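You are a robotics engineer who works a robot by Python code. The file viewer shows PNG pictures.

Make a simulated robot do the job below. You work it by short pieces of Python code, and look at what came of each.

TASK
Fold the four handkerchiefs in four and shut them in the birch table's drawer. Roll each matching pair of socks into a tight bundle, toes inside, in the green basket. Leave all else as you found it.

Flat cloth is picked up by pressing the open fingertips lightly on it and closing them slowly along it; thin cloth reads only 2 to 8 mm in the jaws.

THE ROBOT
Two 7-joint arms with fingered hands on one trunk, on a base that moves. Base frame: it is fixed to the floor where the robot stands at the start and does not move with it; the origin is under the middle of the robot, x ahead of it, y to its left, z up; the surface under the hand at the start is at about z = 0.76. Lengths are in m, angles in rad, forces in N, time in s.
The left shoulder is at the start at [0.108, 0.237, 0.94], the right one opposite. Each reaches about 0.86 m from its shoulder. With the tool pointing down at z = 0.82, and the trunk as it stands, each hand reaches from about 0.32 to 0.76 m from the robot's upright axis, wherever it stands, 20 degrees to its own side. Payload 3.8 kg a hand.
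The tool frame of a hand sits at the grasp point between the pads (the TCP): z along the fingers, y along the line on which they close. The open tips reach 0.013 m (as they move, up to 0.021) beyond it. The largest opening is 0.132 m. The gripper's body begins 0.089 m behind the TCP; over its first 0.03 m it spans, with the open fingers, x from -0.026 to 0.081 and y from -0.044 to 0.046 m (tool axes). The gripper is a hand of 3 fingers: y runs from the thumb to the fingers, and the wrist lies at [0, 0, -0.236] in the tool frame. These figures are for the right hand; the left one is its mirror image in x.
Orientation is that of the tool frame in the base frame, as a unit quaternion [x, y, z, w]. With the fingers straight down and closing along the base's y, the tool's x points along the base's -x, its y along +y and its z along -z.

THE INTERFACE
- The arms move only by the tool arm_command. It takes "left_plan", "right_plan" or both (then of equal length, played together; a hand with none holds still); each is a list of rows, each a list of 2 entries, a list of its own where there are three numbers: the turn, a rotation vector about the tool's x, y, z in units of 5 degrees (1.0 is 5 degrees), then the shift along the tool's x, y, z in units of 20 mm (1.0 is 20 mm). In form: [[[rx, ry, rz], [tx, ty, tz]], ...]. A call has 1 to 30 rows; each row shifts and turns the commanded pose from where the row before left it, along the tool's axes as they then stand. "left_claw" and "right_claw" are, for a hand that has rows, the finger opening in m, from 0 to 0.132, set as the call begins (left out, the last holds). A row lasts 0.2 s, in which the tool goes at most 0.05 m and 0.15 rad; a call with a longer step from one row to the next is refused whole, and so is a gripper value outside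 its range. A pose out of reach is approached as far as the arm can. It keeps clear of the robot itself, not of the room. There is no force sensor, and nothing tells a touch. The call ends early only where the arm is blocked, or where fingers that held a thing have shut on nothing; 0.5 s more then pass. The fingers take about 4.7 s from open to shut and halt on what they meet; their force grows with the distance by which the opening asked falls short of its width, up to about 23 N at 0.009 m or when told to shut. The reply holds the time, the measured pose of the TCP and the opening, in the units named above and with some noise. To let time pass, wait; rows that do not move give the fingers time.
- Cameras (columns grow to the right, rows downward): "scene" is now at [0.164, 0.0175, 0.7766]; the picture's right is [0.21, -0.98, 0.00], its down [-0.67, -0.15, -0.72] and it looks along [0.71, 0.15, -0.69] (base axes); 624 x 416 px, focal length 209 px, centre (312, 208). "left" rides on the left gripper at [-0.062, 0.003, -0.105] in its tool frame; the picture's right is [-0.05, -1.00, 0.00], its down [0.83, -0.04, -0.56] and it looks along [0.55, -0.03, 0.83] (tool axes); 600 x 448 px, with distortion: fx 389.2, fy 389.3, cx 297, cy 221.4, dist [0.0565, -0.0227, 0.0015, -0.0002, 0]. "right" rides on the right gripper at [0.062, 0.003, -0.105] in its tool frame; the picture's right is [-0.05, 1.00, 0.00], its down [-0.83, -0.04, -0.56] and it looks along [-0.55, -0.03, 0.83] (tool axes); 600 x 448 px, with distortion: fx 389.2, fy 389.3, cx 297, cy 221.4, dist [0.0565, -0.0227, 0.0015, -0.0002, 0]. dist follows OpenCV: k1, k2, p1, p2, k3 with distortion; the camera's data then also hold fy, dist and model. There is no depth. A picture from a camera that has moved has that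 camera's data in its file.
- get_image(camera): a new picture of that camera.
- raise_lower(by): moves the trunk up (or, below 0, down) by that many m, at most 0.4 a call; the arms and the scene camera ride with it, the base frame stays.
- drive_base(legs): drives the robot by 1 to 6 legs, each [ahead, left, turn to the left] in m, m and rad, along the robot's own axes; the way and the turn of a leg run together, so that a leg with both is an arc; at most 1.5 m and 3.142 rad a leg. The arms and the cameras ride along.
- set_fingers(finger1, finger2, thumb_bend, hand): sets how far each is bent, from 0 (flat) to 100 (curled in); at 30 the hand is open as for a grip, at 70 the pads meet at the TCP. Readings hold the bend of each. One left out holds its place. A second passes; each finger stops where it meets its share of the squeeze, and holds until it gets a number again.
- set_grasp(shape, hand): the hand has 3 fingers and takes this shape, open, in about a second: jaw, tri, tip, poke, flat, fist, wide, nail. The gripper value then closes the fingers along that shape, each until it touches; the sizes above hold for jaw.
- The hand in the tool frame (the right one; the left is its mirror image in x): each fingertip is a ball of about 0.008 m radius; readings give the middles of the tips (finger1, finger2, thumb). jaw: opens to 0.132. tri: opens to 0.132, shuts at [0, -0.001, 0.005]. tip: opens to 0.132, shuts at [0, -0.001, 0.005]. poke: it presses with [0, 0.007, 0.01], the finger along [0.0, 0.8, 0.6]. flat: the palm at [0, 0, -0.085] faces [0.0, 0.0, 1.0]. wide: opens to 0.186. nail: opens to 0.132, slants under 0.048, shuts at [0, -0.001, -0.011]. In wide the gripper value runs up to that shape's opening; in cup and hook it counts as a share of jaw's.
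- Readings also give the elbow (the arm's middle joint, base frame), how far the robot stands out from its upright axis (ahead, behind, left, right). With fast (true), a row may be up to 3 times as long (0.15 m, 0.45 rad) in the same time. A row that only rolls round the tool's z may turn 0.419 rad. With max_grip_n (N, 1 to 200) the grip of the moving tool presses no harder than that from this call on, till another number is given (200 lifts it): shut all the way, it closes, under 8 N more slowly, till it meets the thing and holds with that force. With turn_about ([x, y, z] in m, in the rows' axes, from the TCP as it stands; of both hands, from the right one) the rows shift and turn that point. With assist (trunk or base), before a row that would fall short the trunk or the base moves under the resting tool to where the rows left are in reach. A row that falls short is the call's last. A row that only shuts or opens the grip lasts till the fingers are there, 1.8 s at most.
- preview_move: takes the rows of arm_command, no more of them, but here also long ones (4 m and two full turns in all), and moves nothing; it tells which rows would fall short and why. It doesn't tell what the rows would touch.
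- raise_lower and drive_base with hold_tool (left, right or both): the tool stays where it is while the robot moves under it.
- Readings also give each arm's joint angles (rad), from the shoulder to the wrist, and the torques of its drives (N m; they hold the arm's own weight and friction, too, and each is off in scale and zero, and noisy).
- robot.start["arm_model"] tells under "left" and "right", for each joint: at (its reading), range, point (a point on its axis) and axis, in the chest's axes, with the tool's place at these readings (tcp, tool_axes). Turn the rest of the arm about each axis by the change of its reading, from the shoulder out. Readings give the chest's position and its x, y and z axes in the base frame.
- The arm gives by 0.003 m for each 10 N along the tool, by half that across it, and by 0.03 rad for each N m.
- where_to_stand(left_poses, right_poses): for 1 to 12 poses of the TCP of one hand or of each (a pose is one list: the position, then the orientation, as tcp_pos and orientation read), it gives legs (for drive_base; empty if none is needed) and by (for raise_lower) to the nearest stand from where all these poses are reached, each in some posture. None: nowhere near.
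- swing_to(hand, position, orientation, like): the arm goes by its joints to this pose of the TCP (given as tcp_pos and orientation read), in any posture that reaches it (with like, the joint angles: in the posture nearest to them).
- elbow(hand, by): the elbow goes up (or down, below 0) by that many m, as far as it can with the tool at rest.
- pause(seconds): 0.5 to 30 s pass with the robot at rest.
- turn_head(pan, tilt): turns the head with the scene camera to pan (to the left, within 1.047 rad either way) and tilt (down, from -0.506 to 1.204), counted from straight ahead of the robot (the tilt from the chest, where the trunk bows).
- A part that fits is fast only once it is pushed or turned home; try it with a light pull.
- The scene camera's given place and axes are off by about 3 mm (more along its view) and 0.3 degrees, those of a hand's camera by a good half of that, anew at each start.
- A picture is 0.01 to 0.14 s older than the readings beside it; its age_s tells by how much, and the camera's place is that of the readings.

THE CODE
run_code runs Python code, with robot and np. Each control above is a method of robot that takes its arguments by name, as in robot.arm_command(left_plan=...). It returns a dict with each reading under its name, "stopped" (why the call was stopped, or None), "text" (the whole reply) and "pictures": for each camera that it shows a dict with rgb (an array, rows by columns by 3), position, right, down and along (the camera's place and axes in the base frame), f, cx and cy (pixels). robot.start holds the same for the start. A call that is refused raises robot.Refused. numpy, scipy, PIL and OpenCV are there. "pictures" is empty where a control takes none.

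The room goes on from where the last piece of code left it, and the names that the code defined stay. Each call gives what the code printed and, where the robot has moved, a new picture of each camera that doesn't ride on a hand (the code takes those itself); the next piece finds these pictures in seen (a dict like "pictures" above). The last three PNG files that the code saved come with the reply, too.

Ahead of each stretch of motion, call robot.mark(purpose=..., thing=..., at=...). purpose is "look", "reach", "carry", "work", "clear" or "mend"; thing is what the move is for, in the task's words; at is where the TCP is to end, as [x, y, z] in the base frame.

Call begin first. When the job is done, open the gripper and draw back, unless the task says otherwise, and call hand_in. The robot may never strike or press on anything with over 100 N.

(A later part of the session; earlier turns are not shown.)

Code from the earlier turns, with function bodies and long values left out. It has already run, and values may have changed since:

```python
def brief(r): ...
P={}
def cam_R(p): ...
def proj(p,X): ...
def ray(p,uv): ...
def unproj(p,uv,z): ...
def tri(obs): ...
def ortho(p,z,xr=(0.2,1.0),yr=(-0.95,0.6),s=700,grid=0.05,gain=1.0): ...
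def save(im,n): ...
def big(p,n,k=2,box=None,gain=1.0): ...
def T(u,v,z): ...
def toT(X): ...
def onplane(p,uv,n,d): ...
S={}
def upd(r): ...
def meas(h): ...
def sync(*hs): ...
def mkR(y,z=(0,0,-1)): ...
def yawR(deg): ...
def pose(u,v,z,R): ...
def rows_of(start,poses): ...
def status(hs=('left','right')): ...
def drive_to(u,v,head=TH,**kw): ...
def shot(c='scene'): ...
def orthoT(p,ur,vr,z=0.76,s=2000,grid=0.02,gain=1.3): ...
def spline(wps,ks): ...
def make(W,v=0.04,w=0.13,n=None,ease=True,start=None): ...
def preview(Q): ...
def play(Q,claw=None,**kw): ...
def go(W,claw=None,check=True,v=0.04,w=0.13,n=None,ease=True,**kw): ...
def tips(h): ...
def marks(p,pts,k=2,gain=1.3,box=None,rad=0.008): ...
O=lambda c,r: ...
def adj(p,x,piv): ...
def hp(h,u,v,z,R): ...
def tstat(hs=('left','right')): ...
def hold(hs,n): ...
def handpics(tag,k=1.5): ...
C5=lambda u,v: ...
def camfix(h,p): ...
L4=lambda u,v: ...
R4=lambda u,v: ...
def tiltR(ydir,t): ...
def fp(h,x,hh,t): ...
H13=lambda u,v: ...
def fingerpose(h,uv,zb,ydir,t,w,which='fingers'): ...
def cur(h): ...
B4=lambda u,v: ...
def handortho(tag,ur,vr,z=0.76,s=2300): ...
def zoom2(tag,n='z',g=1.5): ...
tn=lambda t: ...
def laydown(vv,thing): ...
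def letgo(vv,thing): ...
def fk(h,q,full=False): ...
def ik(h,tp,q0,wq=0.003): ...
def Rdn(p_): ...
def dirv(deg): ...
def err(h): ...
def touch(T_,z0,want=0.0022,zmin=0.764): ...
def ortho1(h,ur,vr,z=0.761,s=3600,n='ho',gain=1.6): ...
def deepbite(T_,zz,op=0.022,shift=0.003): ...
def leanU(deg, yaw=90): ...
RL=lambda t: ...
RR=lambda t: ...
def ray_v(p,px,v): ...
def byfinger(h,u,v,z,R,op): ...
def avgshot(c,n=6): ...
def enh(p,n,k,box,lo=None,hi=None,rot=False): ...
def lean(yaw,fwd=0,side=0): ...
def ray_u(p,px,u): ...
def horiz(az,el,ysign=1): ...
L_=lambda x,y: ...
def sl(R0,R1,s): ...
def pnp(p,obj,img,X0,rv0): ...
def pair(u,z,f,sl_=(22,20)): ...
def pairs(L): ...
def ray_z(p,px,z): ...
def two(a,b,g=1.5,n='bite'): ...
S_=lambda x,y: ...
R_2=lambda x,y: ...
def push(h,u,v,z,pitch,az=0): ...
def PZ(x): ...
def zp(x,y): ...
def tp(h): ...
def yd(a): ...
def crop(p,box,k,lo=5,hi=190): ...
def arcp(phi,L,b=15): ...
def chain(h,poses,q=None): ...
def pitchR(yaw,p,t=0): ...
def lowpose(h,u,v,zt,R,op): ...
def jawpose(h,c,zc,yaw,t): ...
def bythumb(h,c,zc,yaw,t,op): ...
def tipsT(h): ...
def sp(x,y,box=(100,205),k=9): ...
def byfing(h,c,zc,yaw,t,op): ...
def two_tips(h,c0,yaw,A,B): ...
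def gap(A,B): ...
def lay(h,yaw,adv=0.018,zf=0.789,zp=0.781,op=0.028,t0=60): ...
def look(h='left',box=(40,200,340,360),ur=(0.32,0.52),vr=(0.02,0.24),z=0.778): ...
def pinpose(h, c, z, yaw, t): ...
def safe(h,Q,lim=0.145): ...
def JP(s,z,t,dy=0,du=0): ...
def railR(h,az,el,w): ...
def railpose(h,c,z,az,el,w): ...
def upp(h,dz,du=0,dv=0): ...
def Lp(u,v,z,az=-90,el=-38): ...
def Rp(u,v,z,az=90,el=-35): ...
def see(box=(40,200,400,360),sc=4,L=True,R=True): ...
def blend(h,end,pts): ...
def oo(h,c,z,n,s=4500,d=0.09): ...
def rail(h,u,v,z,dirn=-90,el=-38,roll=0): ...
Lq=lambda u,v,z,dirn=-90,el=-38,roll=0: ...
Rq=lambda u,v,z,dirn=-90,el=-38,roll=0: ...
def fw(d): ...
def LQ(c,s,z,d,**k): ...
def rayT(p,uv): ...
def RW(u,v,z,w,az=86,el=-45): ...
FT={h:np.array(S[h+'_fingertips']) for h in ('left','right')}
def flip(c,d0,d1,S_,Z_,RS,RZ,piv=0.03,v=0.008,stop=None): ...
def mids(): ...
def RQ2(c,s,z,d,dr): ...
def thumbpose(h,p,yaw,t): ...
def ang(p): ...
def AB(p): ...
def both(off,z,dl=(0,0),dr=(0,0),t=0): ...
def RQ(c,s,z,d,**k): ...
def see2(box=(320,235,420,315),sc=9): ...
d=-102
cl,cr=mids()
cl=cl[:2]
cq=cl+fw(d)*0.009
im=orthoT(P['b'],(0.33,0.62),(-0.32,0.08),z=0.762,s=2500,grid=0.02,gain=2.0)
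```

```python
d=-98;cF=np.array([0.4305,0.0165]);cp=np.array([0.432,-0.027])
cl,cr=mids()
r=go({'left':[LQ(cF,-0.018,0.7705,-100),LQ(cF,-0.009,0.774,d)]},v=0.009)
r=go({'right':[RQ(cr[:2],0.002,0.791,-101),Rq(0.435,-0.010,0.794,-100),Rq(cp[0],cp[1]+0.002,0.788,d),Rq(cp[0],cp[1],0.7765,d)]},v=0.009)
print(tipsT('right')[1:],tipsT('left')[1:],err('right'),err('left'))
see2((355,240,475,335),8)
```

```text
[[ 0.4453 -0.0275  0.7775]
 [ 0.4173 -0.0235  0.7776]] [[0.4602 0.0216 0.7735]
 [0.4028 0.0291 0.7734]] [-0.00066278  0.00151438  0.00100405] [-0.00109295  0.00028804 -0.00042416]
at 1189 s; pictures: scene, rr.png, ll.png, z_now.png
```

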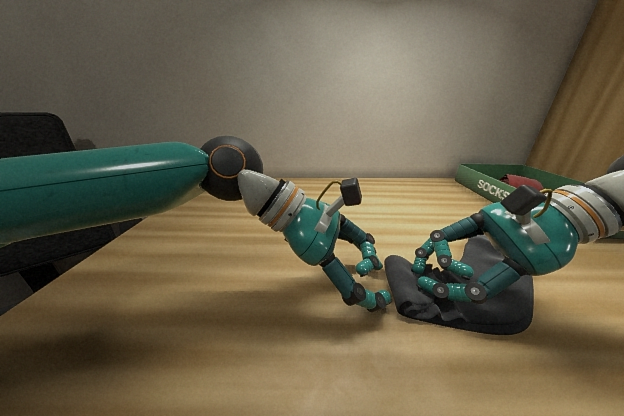

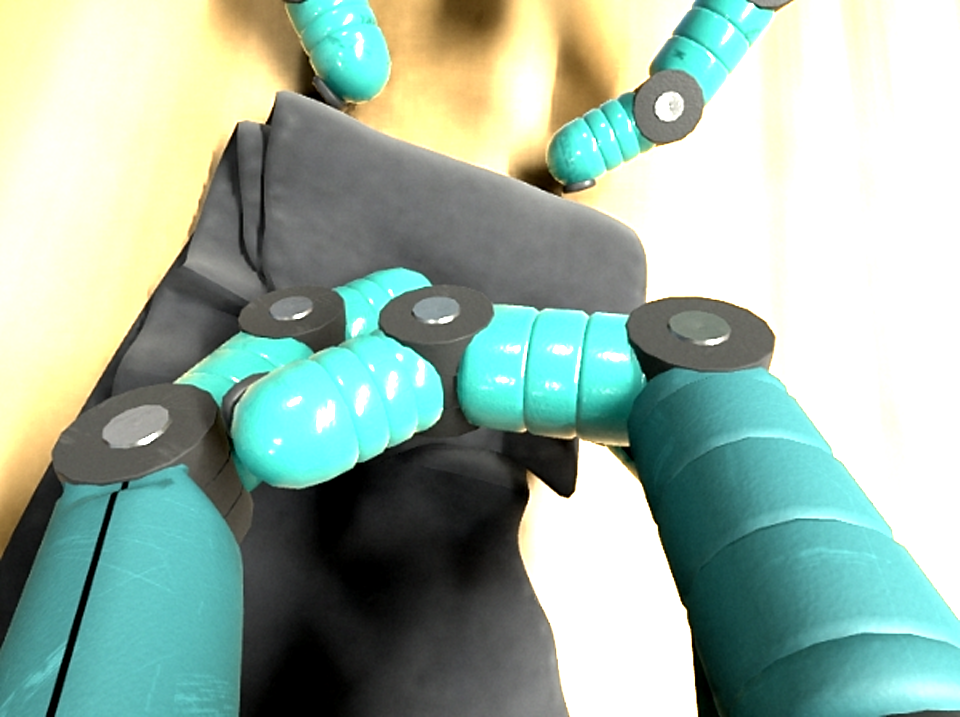

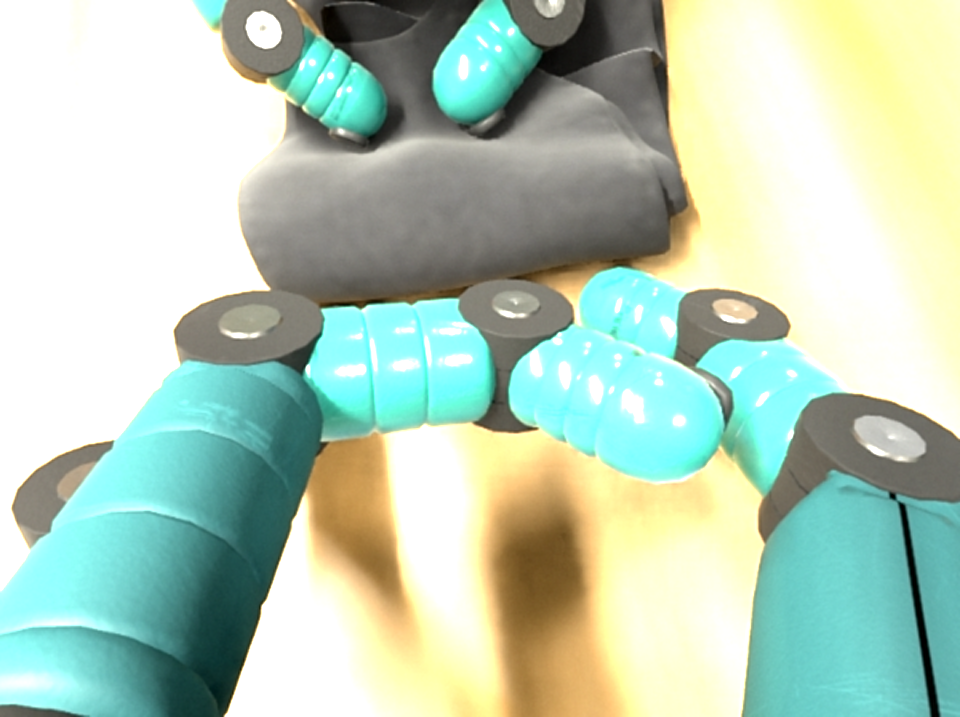

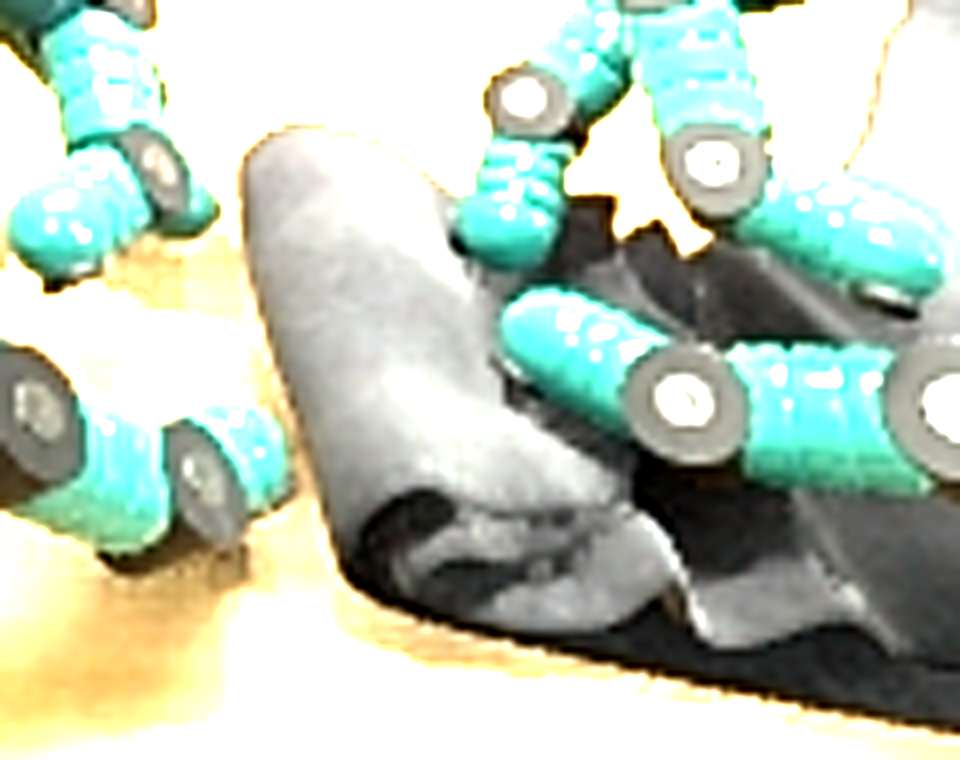

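```python
cp2=cp+fw(80)*0.035
r=go({'right':[Rq(*(cp+cp2)/2,0.7763,d),Rq(*cp2,0.7763,d)],'left':[LQ((cp+cp2)/2,-0.055,0.772,d),LQ(cp2,-0.055,0.7688,d)]},v=0.010)
print(tipsT('right')[1:],tipsT('left')[1:],err('right'),err('left'))
oo('left',(0.44,0.02),0.772,'o_l',4500,0.09)
P['b']=avgshot('scene',6);enh(P['b'],'z_now',5,(325,225,535,340),lo=8,hi=80)
im=orthoT(P['b'],(0.33,0.62),(-0.30,0.10),z=0.762,s=2500,grid=0.02,gain=2.0);save(im,'o_s')
```

```text
[[0.4515 0.0061 0.7771]
 [0.4235 0.0101 0.7772]] [[0.4744 0.0578 0.7693]
 [0.417  0.0654 0.7694]] [-0.00056828  0.00061505  0.00080405] [-8.44276291e-04  9.65521267e-05  6.75835854e-04]
at 1191 s; pictures: scene, o_l.png, z_now.png, o_s.png
```

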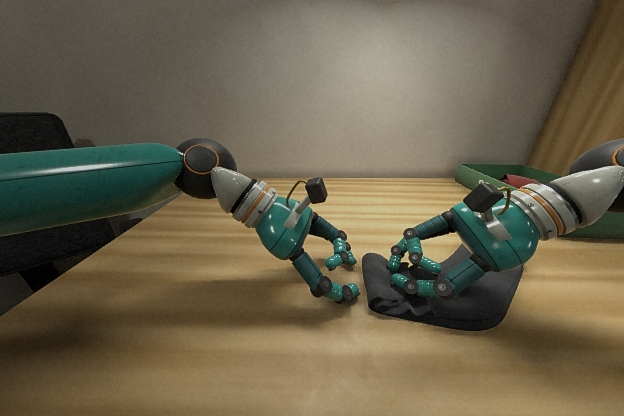

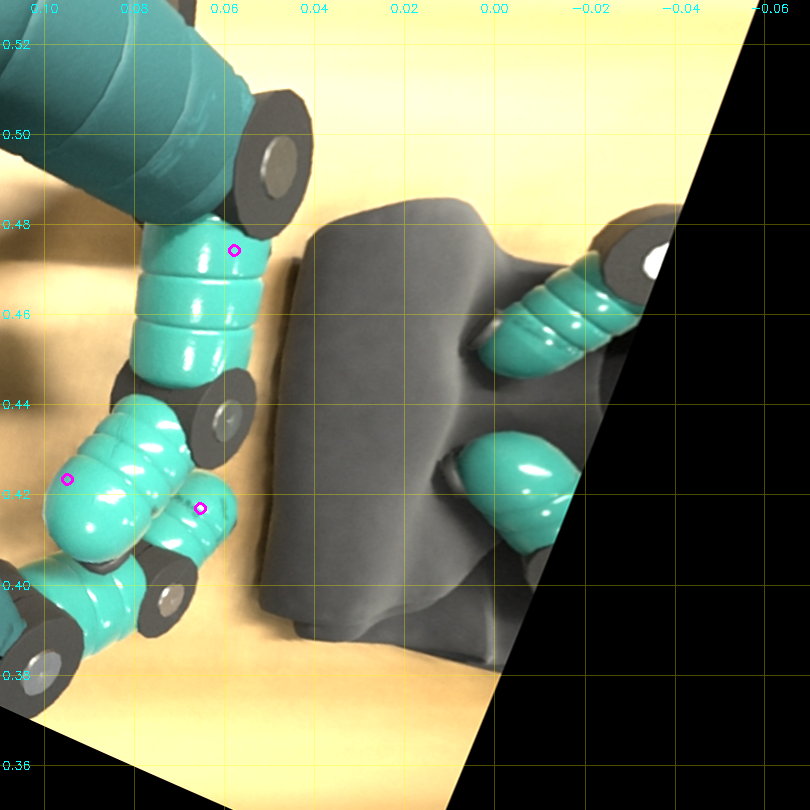

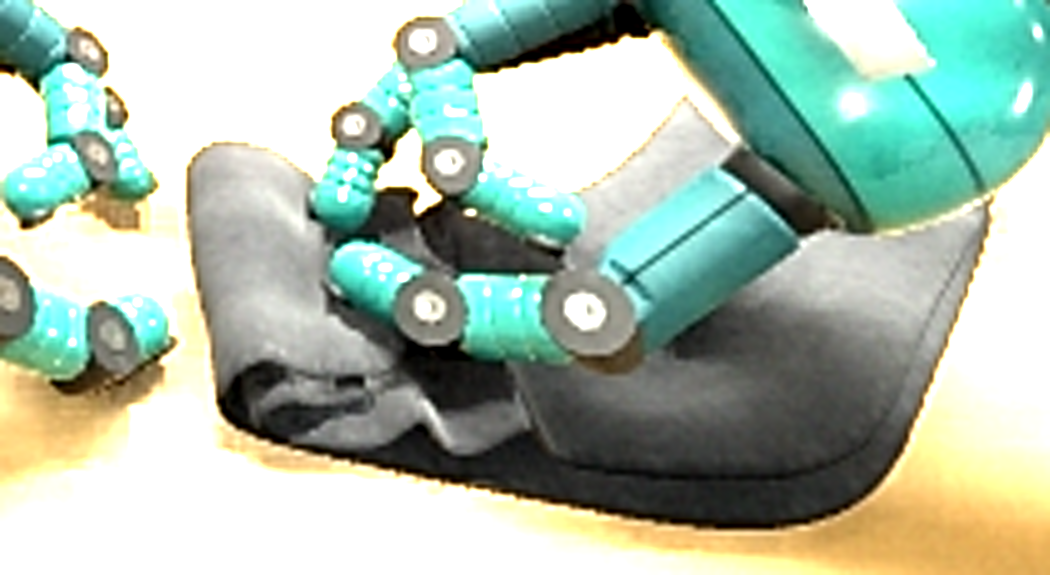

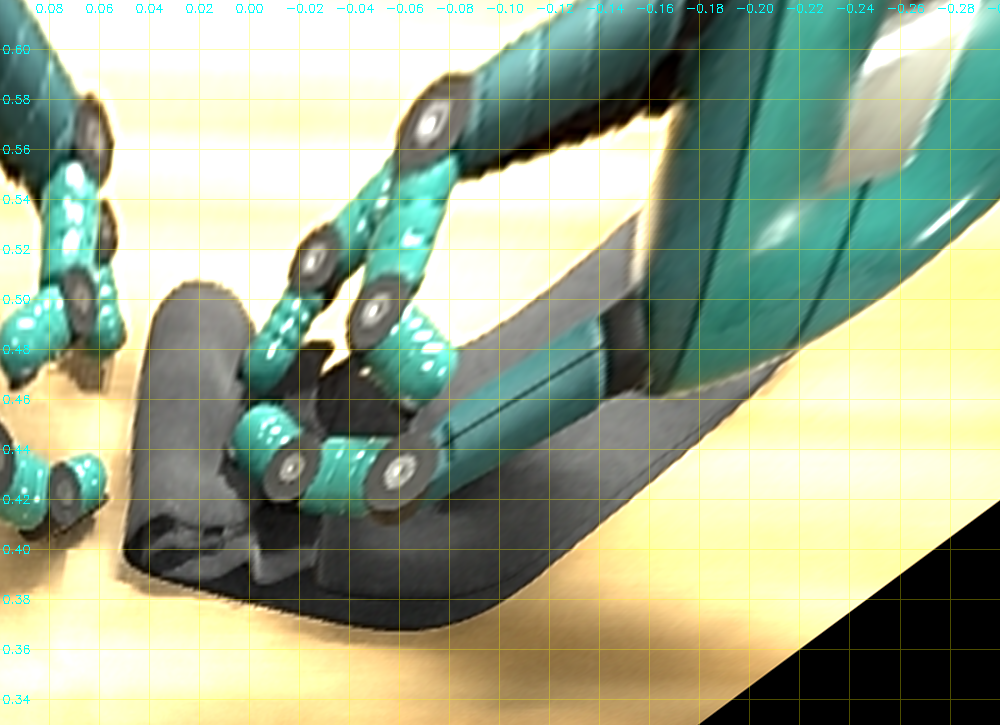

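```python
d=-97;c=np.array([0.4325,0.008]);cp=np.array([0.4375,0.008])
robot.mark(purpose='work',thing='dark socks',at=list(T(0.43,-0.015,0.795)))
r=go({'left':[LQ(c,-0.045,0.7688,d),LQ(c,-0.036,0.7692,d),LQ(c,-0.030,0.776,d),LQ(c,-0.022,0.786,d),LQ(c,-0.013,0.795,d)]},v=0.008)
print(tipsT('right')[1:],tipsT('left')[1:],err('right'),err('left'))
see2((340,235,460,330),8)
```

```text
[[0.4512 0.0061 0.7767]
 [0.4234 0.0098 0.7772]] [[0.4631 0.0178 0.7939]
 [0.4055 0.0245 0.7938]] [-0.00061767  0.0003027   0.00090405] [-0.00059363  0.00060978 -0.00102416]
at 1194 s; pictures: scene, rr.png, ll.png, z_now.png
```

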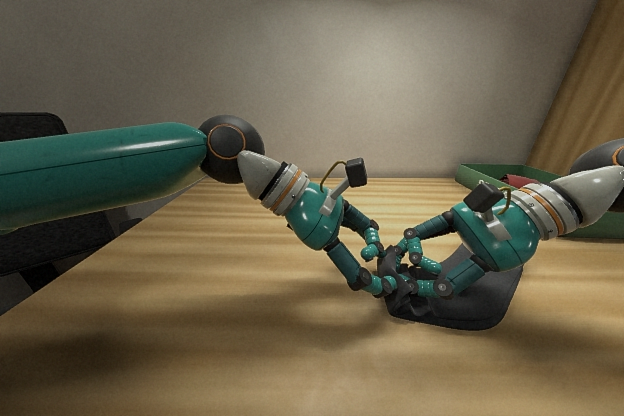

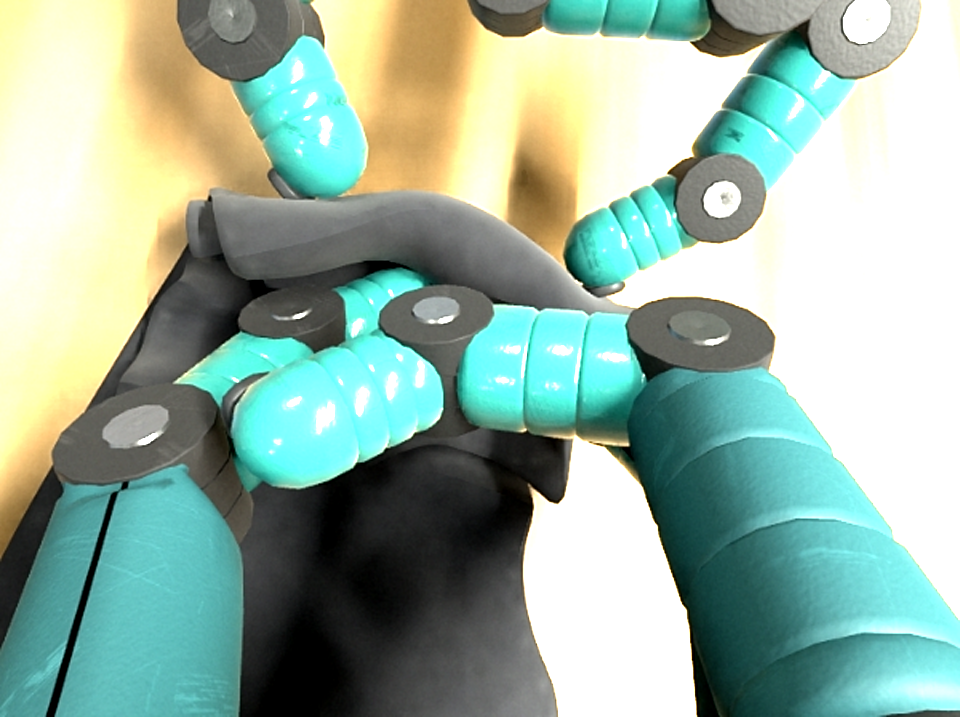

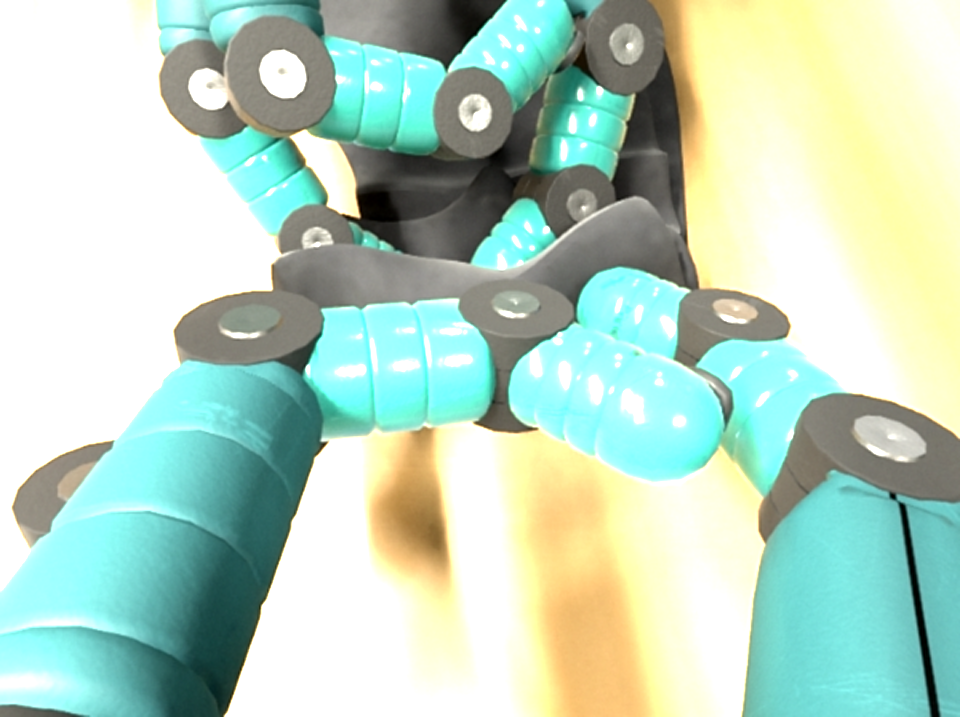

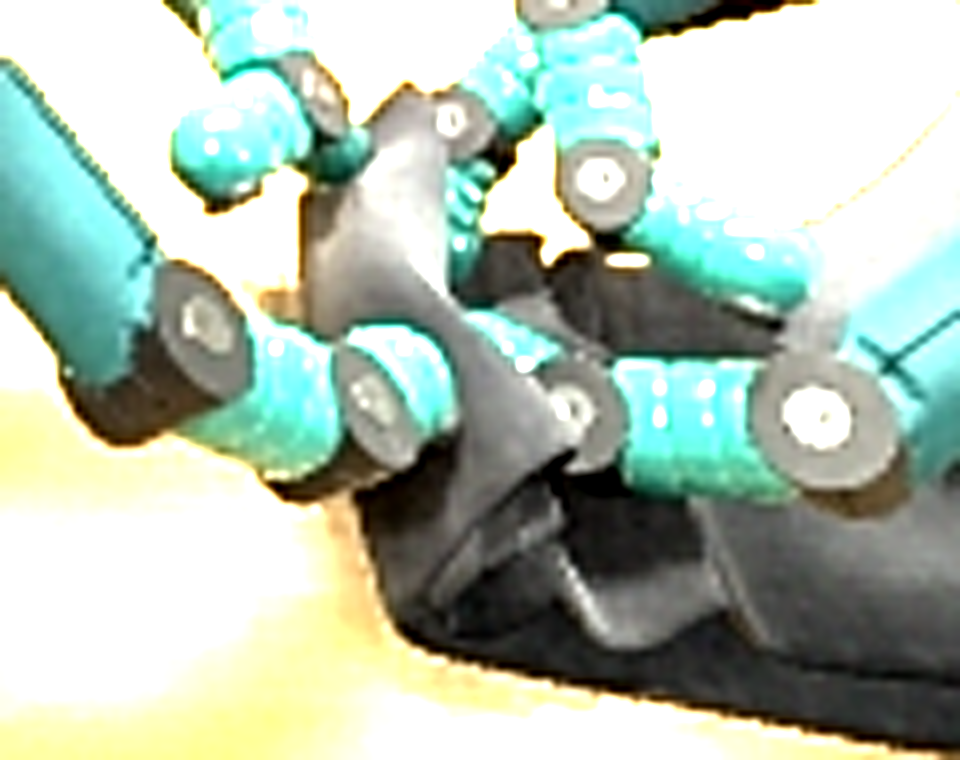

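```python
r=go({'right':[RQ(cp,0.005,0.782,d),RQ(cp,0.018,0.7835,d),RQ(cp,0.034,0.786,d),RQ(cp,0.046,0.80,d)],
      'left':[LQ(c,-0.008,0.7965,d),LQ(c,0.001,0.796,-96),LQ(c,0.010,0.792,-95),LQ(c,0.014,0.7855,-95)]},v=0.006)
print(tipsT('right')[1:],tipsT('left')[1:],err('right'),err('left'))
oo('left',(0.43,-0.025),0.778,'o_l',4500,0.09)
P['a2']=avgshot('right',3);enh(P['a2'],'rr',1.6,(0,0,600,448),lo=8,hi=95)
P['b']=avgshot('scene',6);enh(P['b'],'z_now',8,(355,240,475,335),lo=8,hi=70)
```

```text
[[ 0.4463 -0.0382  0.8   ]
 [ 0.417  -0.0351  0.8005]] [[ 0.4604 -0.0081  0.7849]
 [ 0.4027 -0.0036  0.7848]] [-0.00078318  0.00077322  0.00040405] [-0.00058141  0.00044366 -0.00052416]
at 1197 s; pictures: scene, o_l.png, rr.png, z_now.png
```

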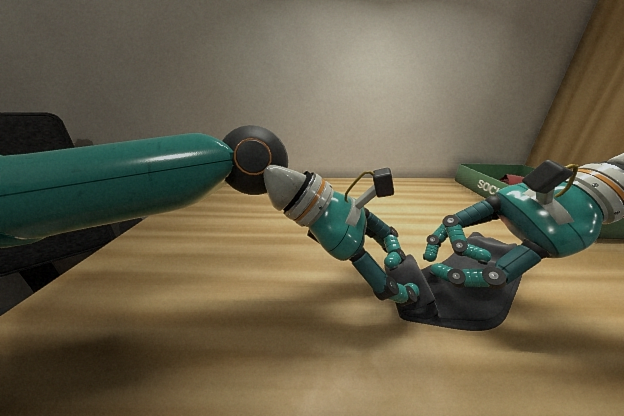

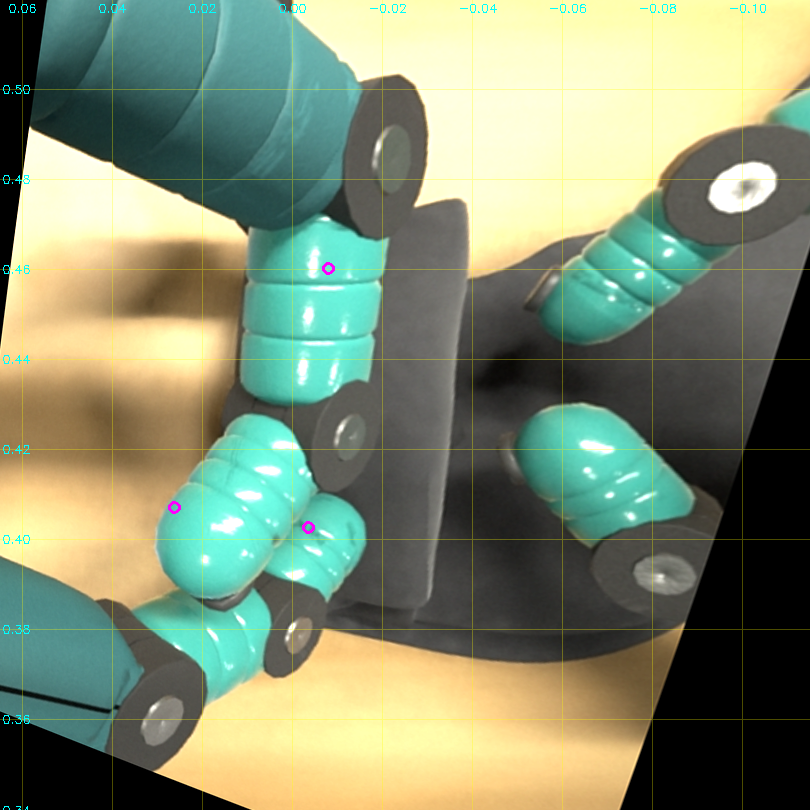

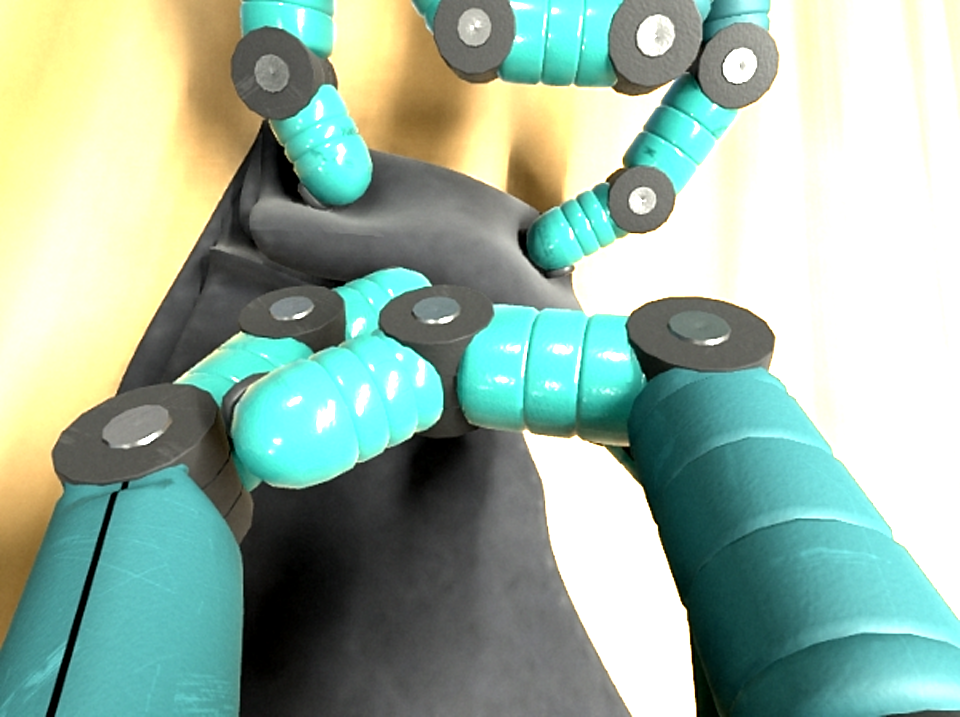

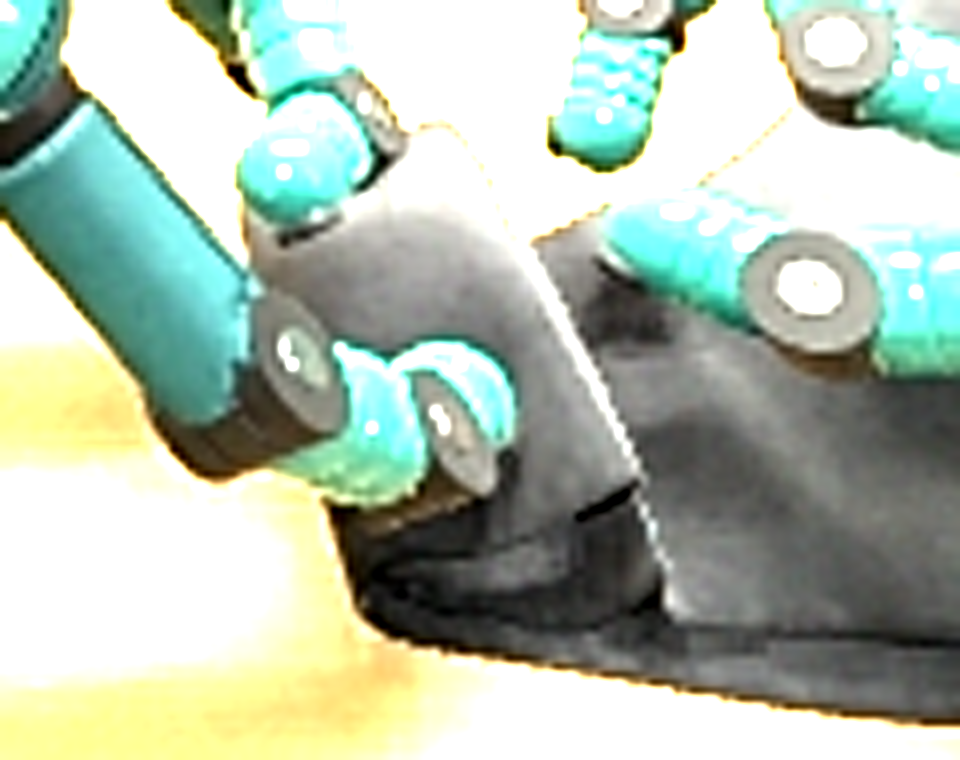

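```python
cl,cr=mids();cl=cl[:2];d=-95
cp=cl+fw(d)*0.0135+fw(d+90)*(-0.001);print(cp)
r=go({'right':[RQ(cp,0.012,0.808,d),RQ(cp,-0.001,0.803,d),RQ(cp,-0.002,0.793,d),RQ(cp,0,0.7815,d)]},v=0.009)
print(tipsT('right')[1:],tipsT('left')[1:],err('right'),err('left'))
r=go({'left':[LQ(cp,-0.018,0.795,d),LQ(cp,-0.038,0.799,d),LQ(cp,-0.055,0.786,d),LQ(cp,-0.054,0.7688,d)]},v=0.012)
print(tipsT('right')[1:],tipsT('left')[1:],err('right'),err('left'))
oo('left',(0.43,-0.01),0.774,'o_l',4500,0.09)
P['a2']=avgshot('right',3);enh(P['a2'],'rr',1.6,(0,0,600,448),lo=8,hi=95)
P['b']=avgshot('scene',6);enh(P['b'],'z_now',8,(355,240,475,335),lo=8,hi=70)
```

```text
[ 0.4293772  -0.01921147]
[[ 0.4438 -0.0192  0.7817]
 [ 0.4155 -0.0175  0.782 ]] [[ 0.4604 -0.0081  0.7851]
 [ 0.4027 -0.0036  0.7848]] [-0.0008143   0.00074661  0.00060405] [-0.00058141  0.00044366 -0.00042416]
[[ 0.4438 -0.0193  0.7819]
 [ 0.4155 -0.0176  0.7822]] [[0.4623 0.0318 0.7697]
 [0.4046 0.0364 0.7696]] [-0.00079789  0.00064797  0.00080405] [-0.00142026 -0.00012113  0.00097584]
at 1200 s; pictures: scene, o_l.png, rr.png, z_now.png
```

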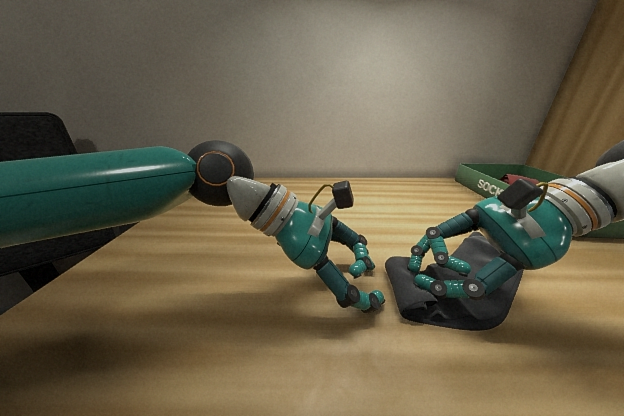

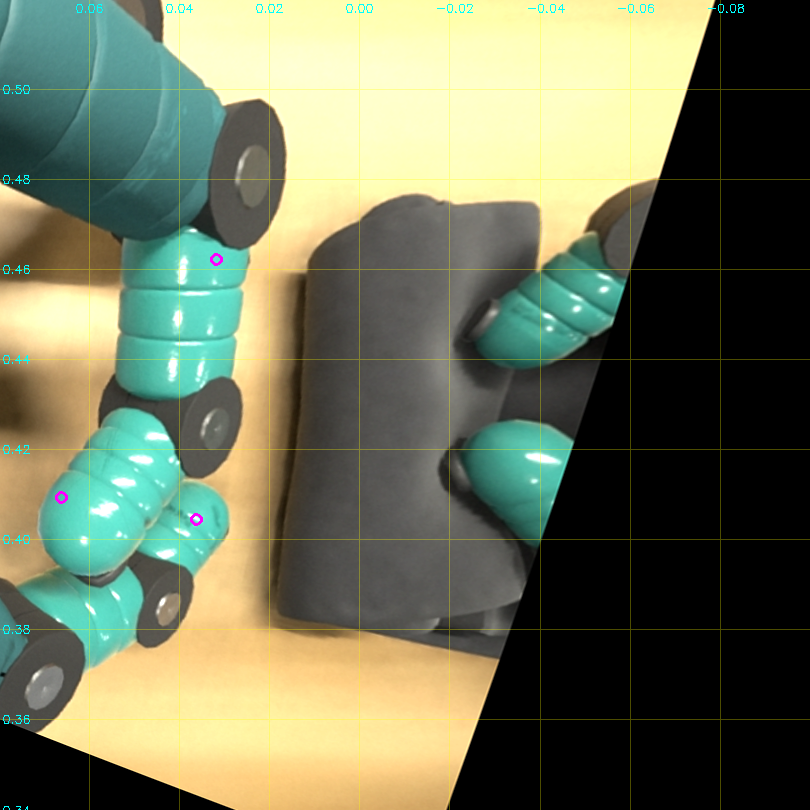

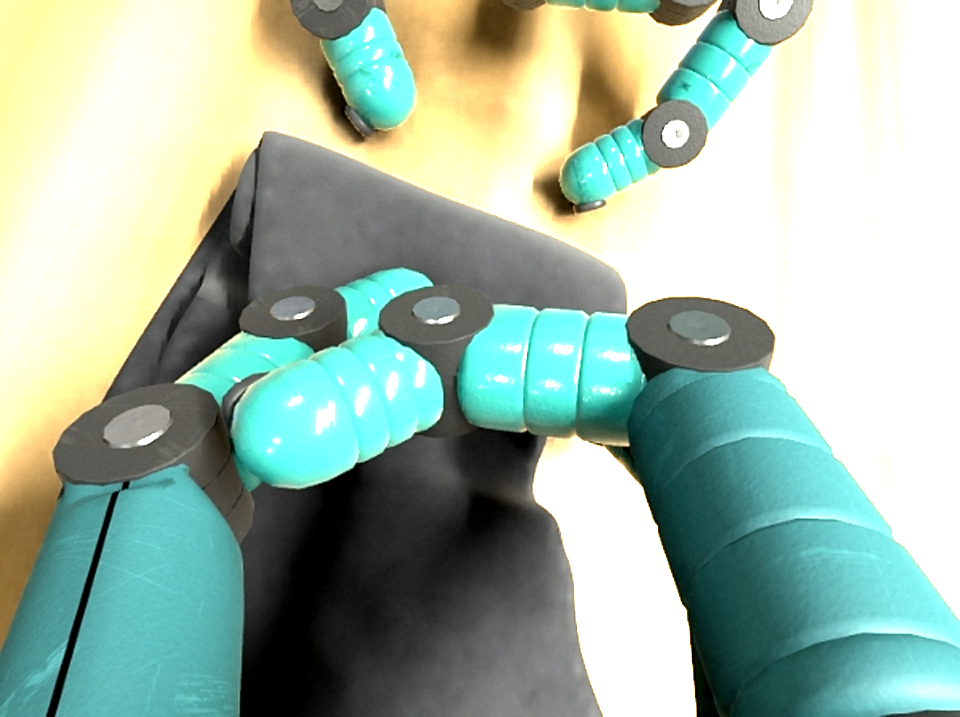

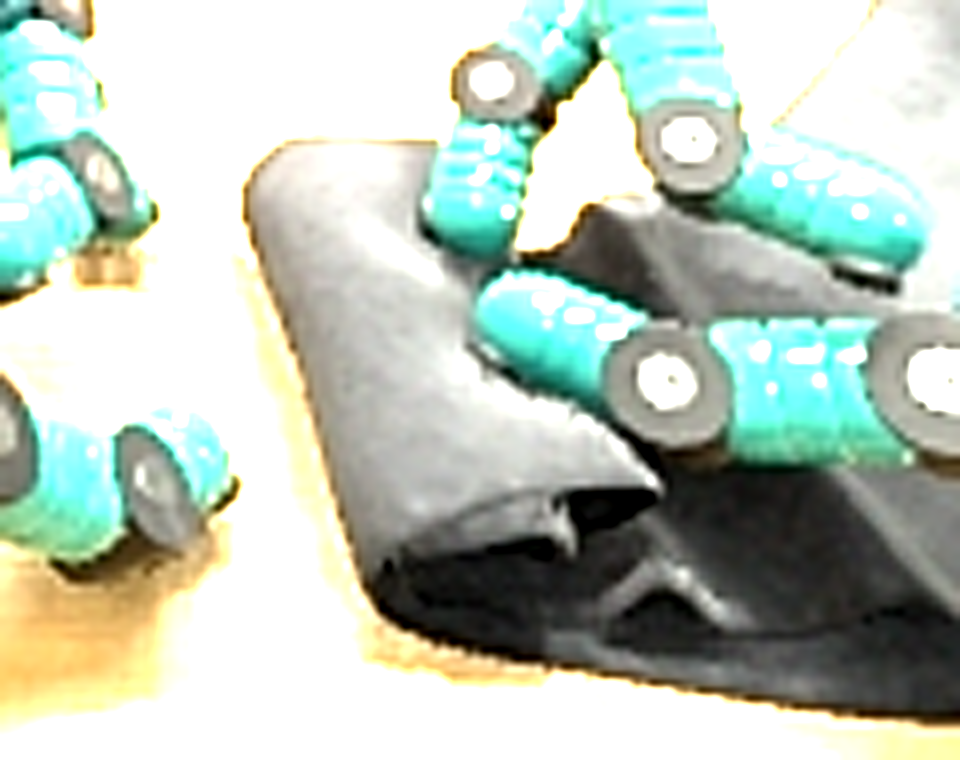

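```python
def flip2(c,cp,d0,d1,L1,L2,R2,piv=0.03,v=0.008):
    """L1: left path while the right pins; L2/R2: both, the right giving way. (s,z) lists"""
    n=len(L1)+len(L2);far=np.array(c)+fw(d0+90)*piv;Ls=[];Rs=[]
    for i,(s_,z) in enumerate(L1+L2):
        f=np.clip((i-1)/(n-3),0,1);dd=d0+(d1-d0)*f;cc=far-fw(dd+90)*piv
        Ls.append(LQ(cc,s_,z,dd))
        if i>=len(L1): s2,z2=R2[i-len(L1)];Rs.append(RQ(cp,s2,z2,dd))
    r=go({'left':Ls[:len(L1)]},v=v)
    if r: r=go({'left':Ls[len(L1):],'right':Rs},v=v*0.8)
    print(tipsT('right')[1:],tipsT('left')[1:],err('right'),err('left'));return r
c=np.array([0.4245,-0.0185]);cp=mids()[1][:2]
robot.mark(purpose='work',thing='dark socks',at=list(T(0.425,-0.04,0.79)))
flip2(c,cp,-95,-83,[(-0.033,0.7692),(-0.027,0.776),(-0.021,0.786),(-0.0145,0.7955)],[(-0.010,0.7985),(-0.001,0.799),(0.008,0.7955),(0.012,0.789)],[(0.006,0.786),(0.020,0.787),(0.037,0.789),(0.052,0.804)])
oo('left',(0.43,-0.055),0.781,'o_l',4500,0.09)
P['a2']=avgshot('right',3);enh(P['a2'],'rr',1.6,(0,0,600,448),lo=8,hi=95)
P['b']=avgshot('scene',6);enh(P['b'],'z_now',6,(380,230,540,345),lo=8,hi=70)
```

```text
[[ 0.4492 -0.067   0.8039]
 [ 0.4217 -0.0709  0.8041]] [[ 0.4543 -0.0324  0.7883]
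 [ 0.3969 -0.0401  0.7881]] [-0.00082517  0.00082511  0.00020405] [-0.00137173  0.0005392  -0.00062416]
at 1205 s; pictures: scene, o_l.png, rr.png, z_now.png
```

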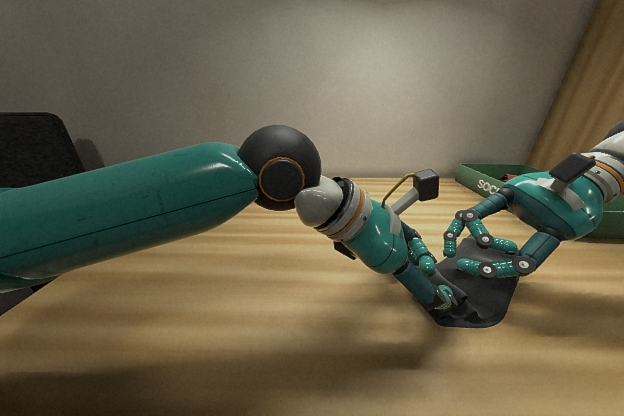

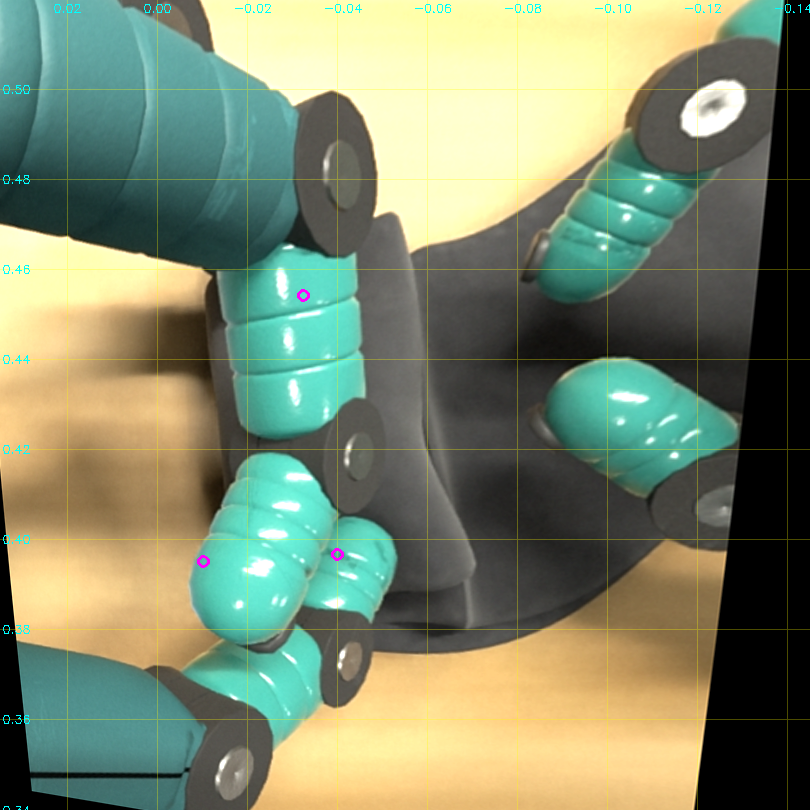

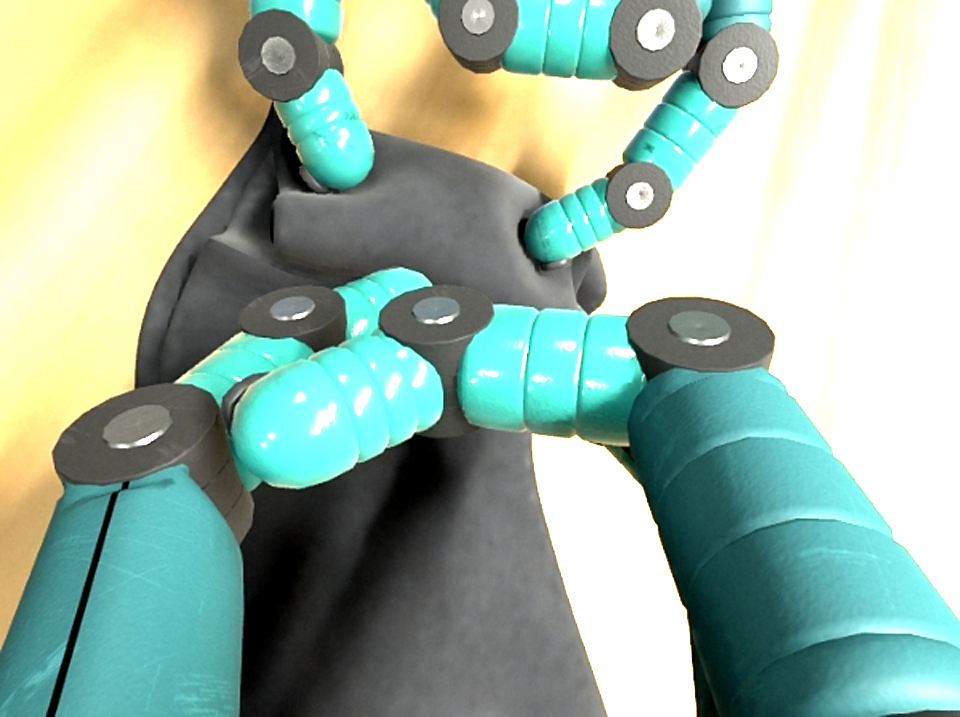

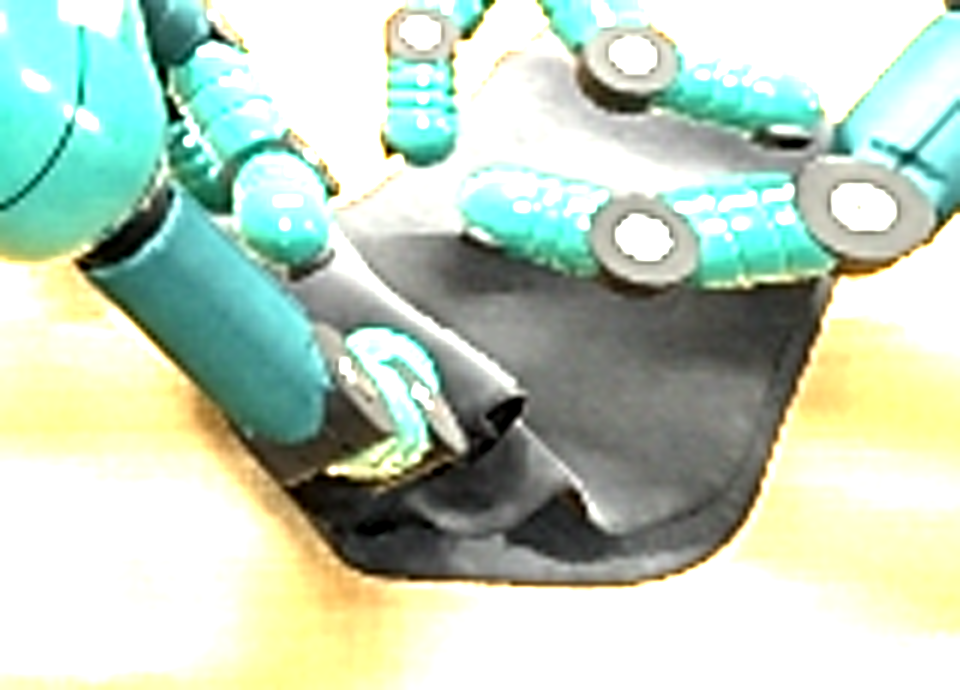

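```python
cl,cr=mids();cl=cl[:2];d=-81
cp=cl+fw(d)*0.0105+fw(d+90)*(0.001);print(cp)
r=go({'right':[RQ(cp,0.014,0.812,d),RQ(cp,-0.001,0.808,d),RQ(cp,-0.002,0.798,d),RQ(cp,0,0.7855,d)]},v=0.009)
print(tipsT('right')[1:],tipsT('left')[1:],err('right'),err('left'))
cb=cp+fw(d+90)*(-0.006)
r=go({'left':[LQ(cp,-0.016,0.799,-82),LQ(cb,-0.038,0.803,-82),LQ(cb,-0.056,0.788,-83),LQ(cb,-0.055,0.7690,-83)]},v=0.012)
print(tipsT('right')[1:],tipsT('left')[1:],err('right'),err('left'))
oo('left',(0.425,-0.04),0.776,'o_l',4500,0.09)
P['a2']=avgshot('right',3);enh(P['a2'],'rr',1.6,(0,0,600,448),lo=8,hi=95)
P['b']=avgshot('scene',6);enh(P['b'],'z_now',6,(380,230,540,345),lo=8,hi=70)
```

```text
[ 0.42823025 -0.04646429]
[[ 0.4416 -0.0432  0.7857]
 [ 0.4143 -0.0482  0.786 ]] [[ 0.4543 -0.0326  0.7883]
 [ 0.3969 -0.0403  0.7881]] [-0.00057776  0.00050028  0.00060405] [-0.00133889  0.00034191 -0.00062416]
[[ 0.4414 -0.0432  0.7859]
 [ 0.4141 -0.0481  0.7862]] [[0.4436 0.0107 0.7701]
 [0.3862 0.003  0.7698]] [-0.00079146  0.00056609  0.00080405] [-0.00162713 -0.00020508  0.00107584]
at 1209 s; pictures: scene, o_l.png, rr.png, z_now.png
```

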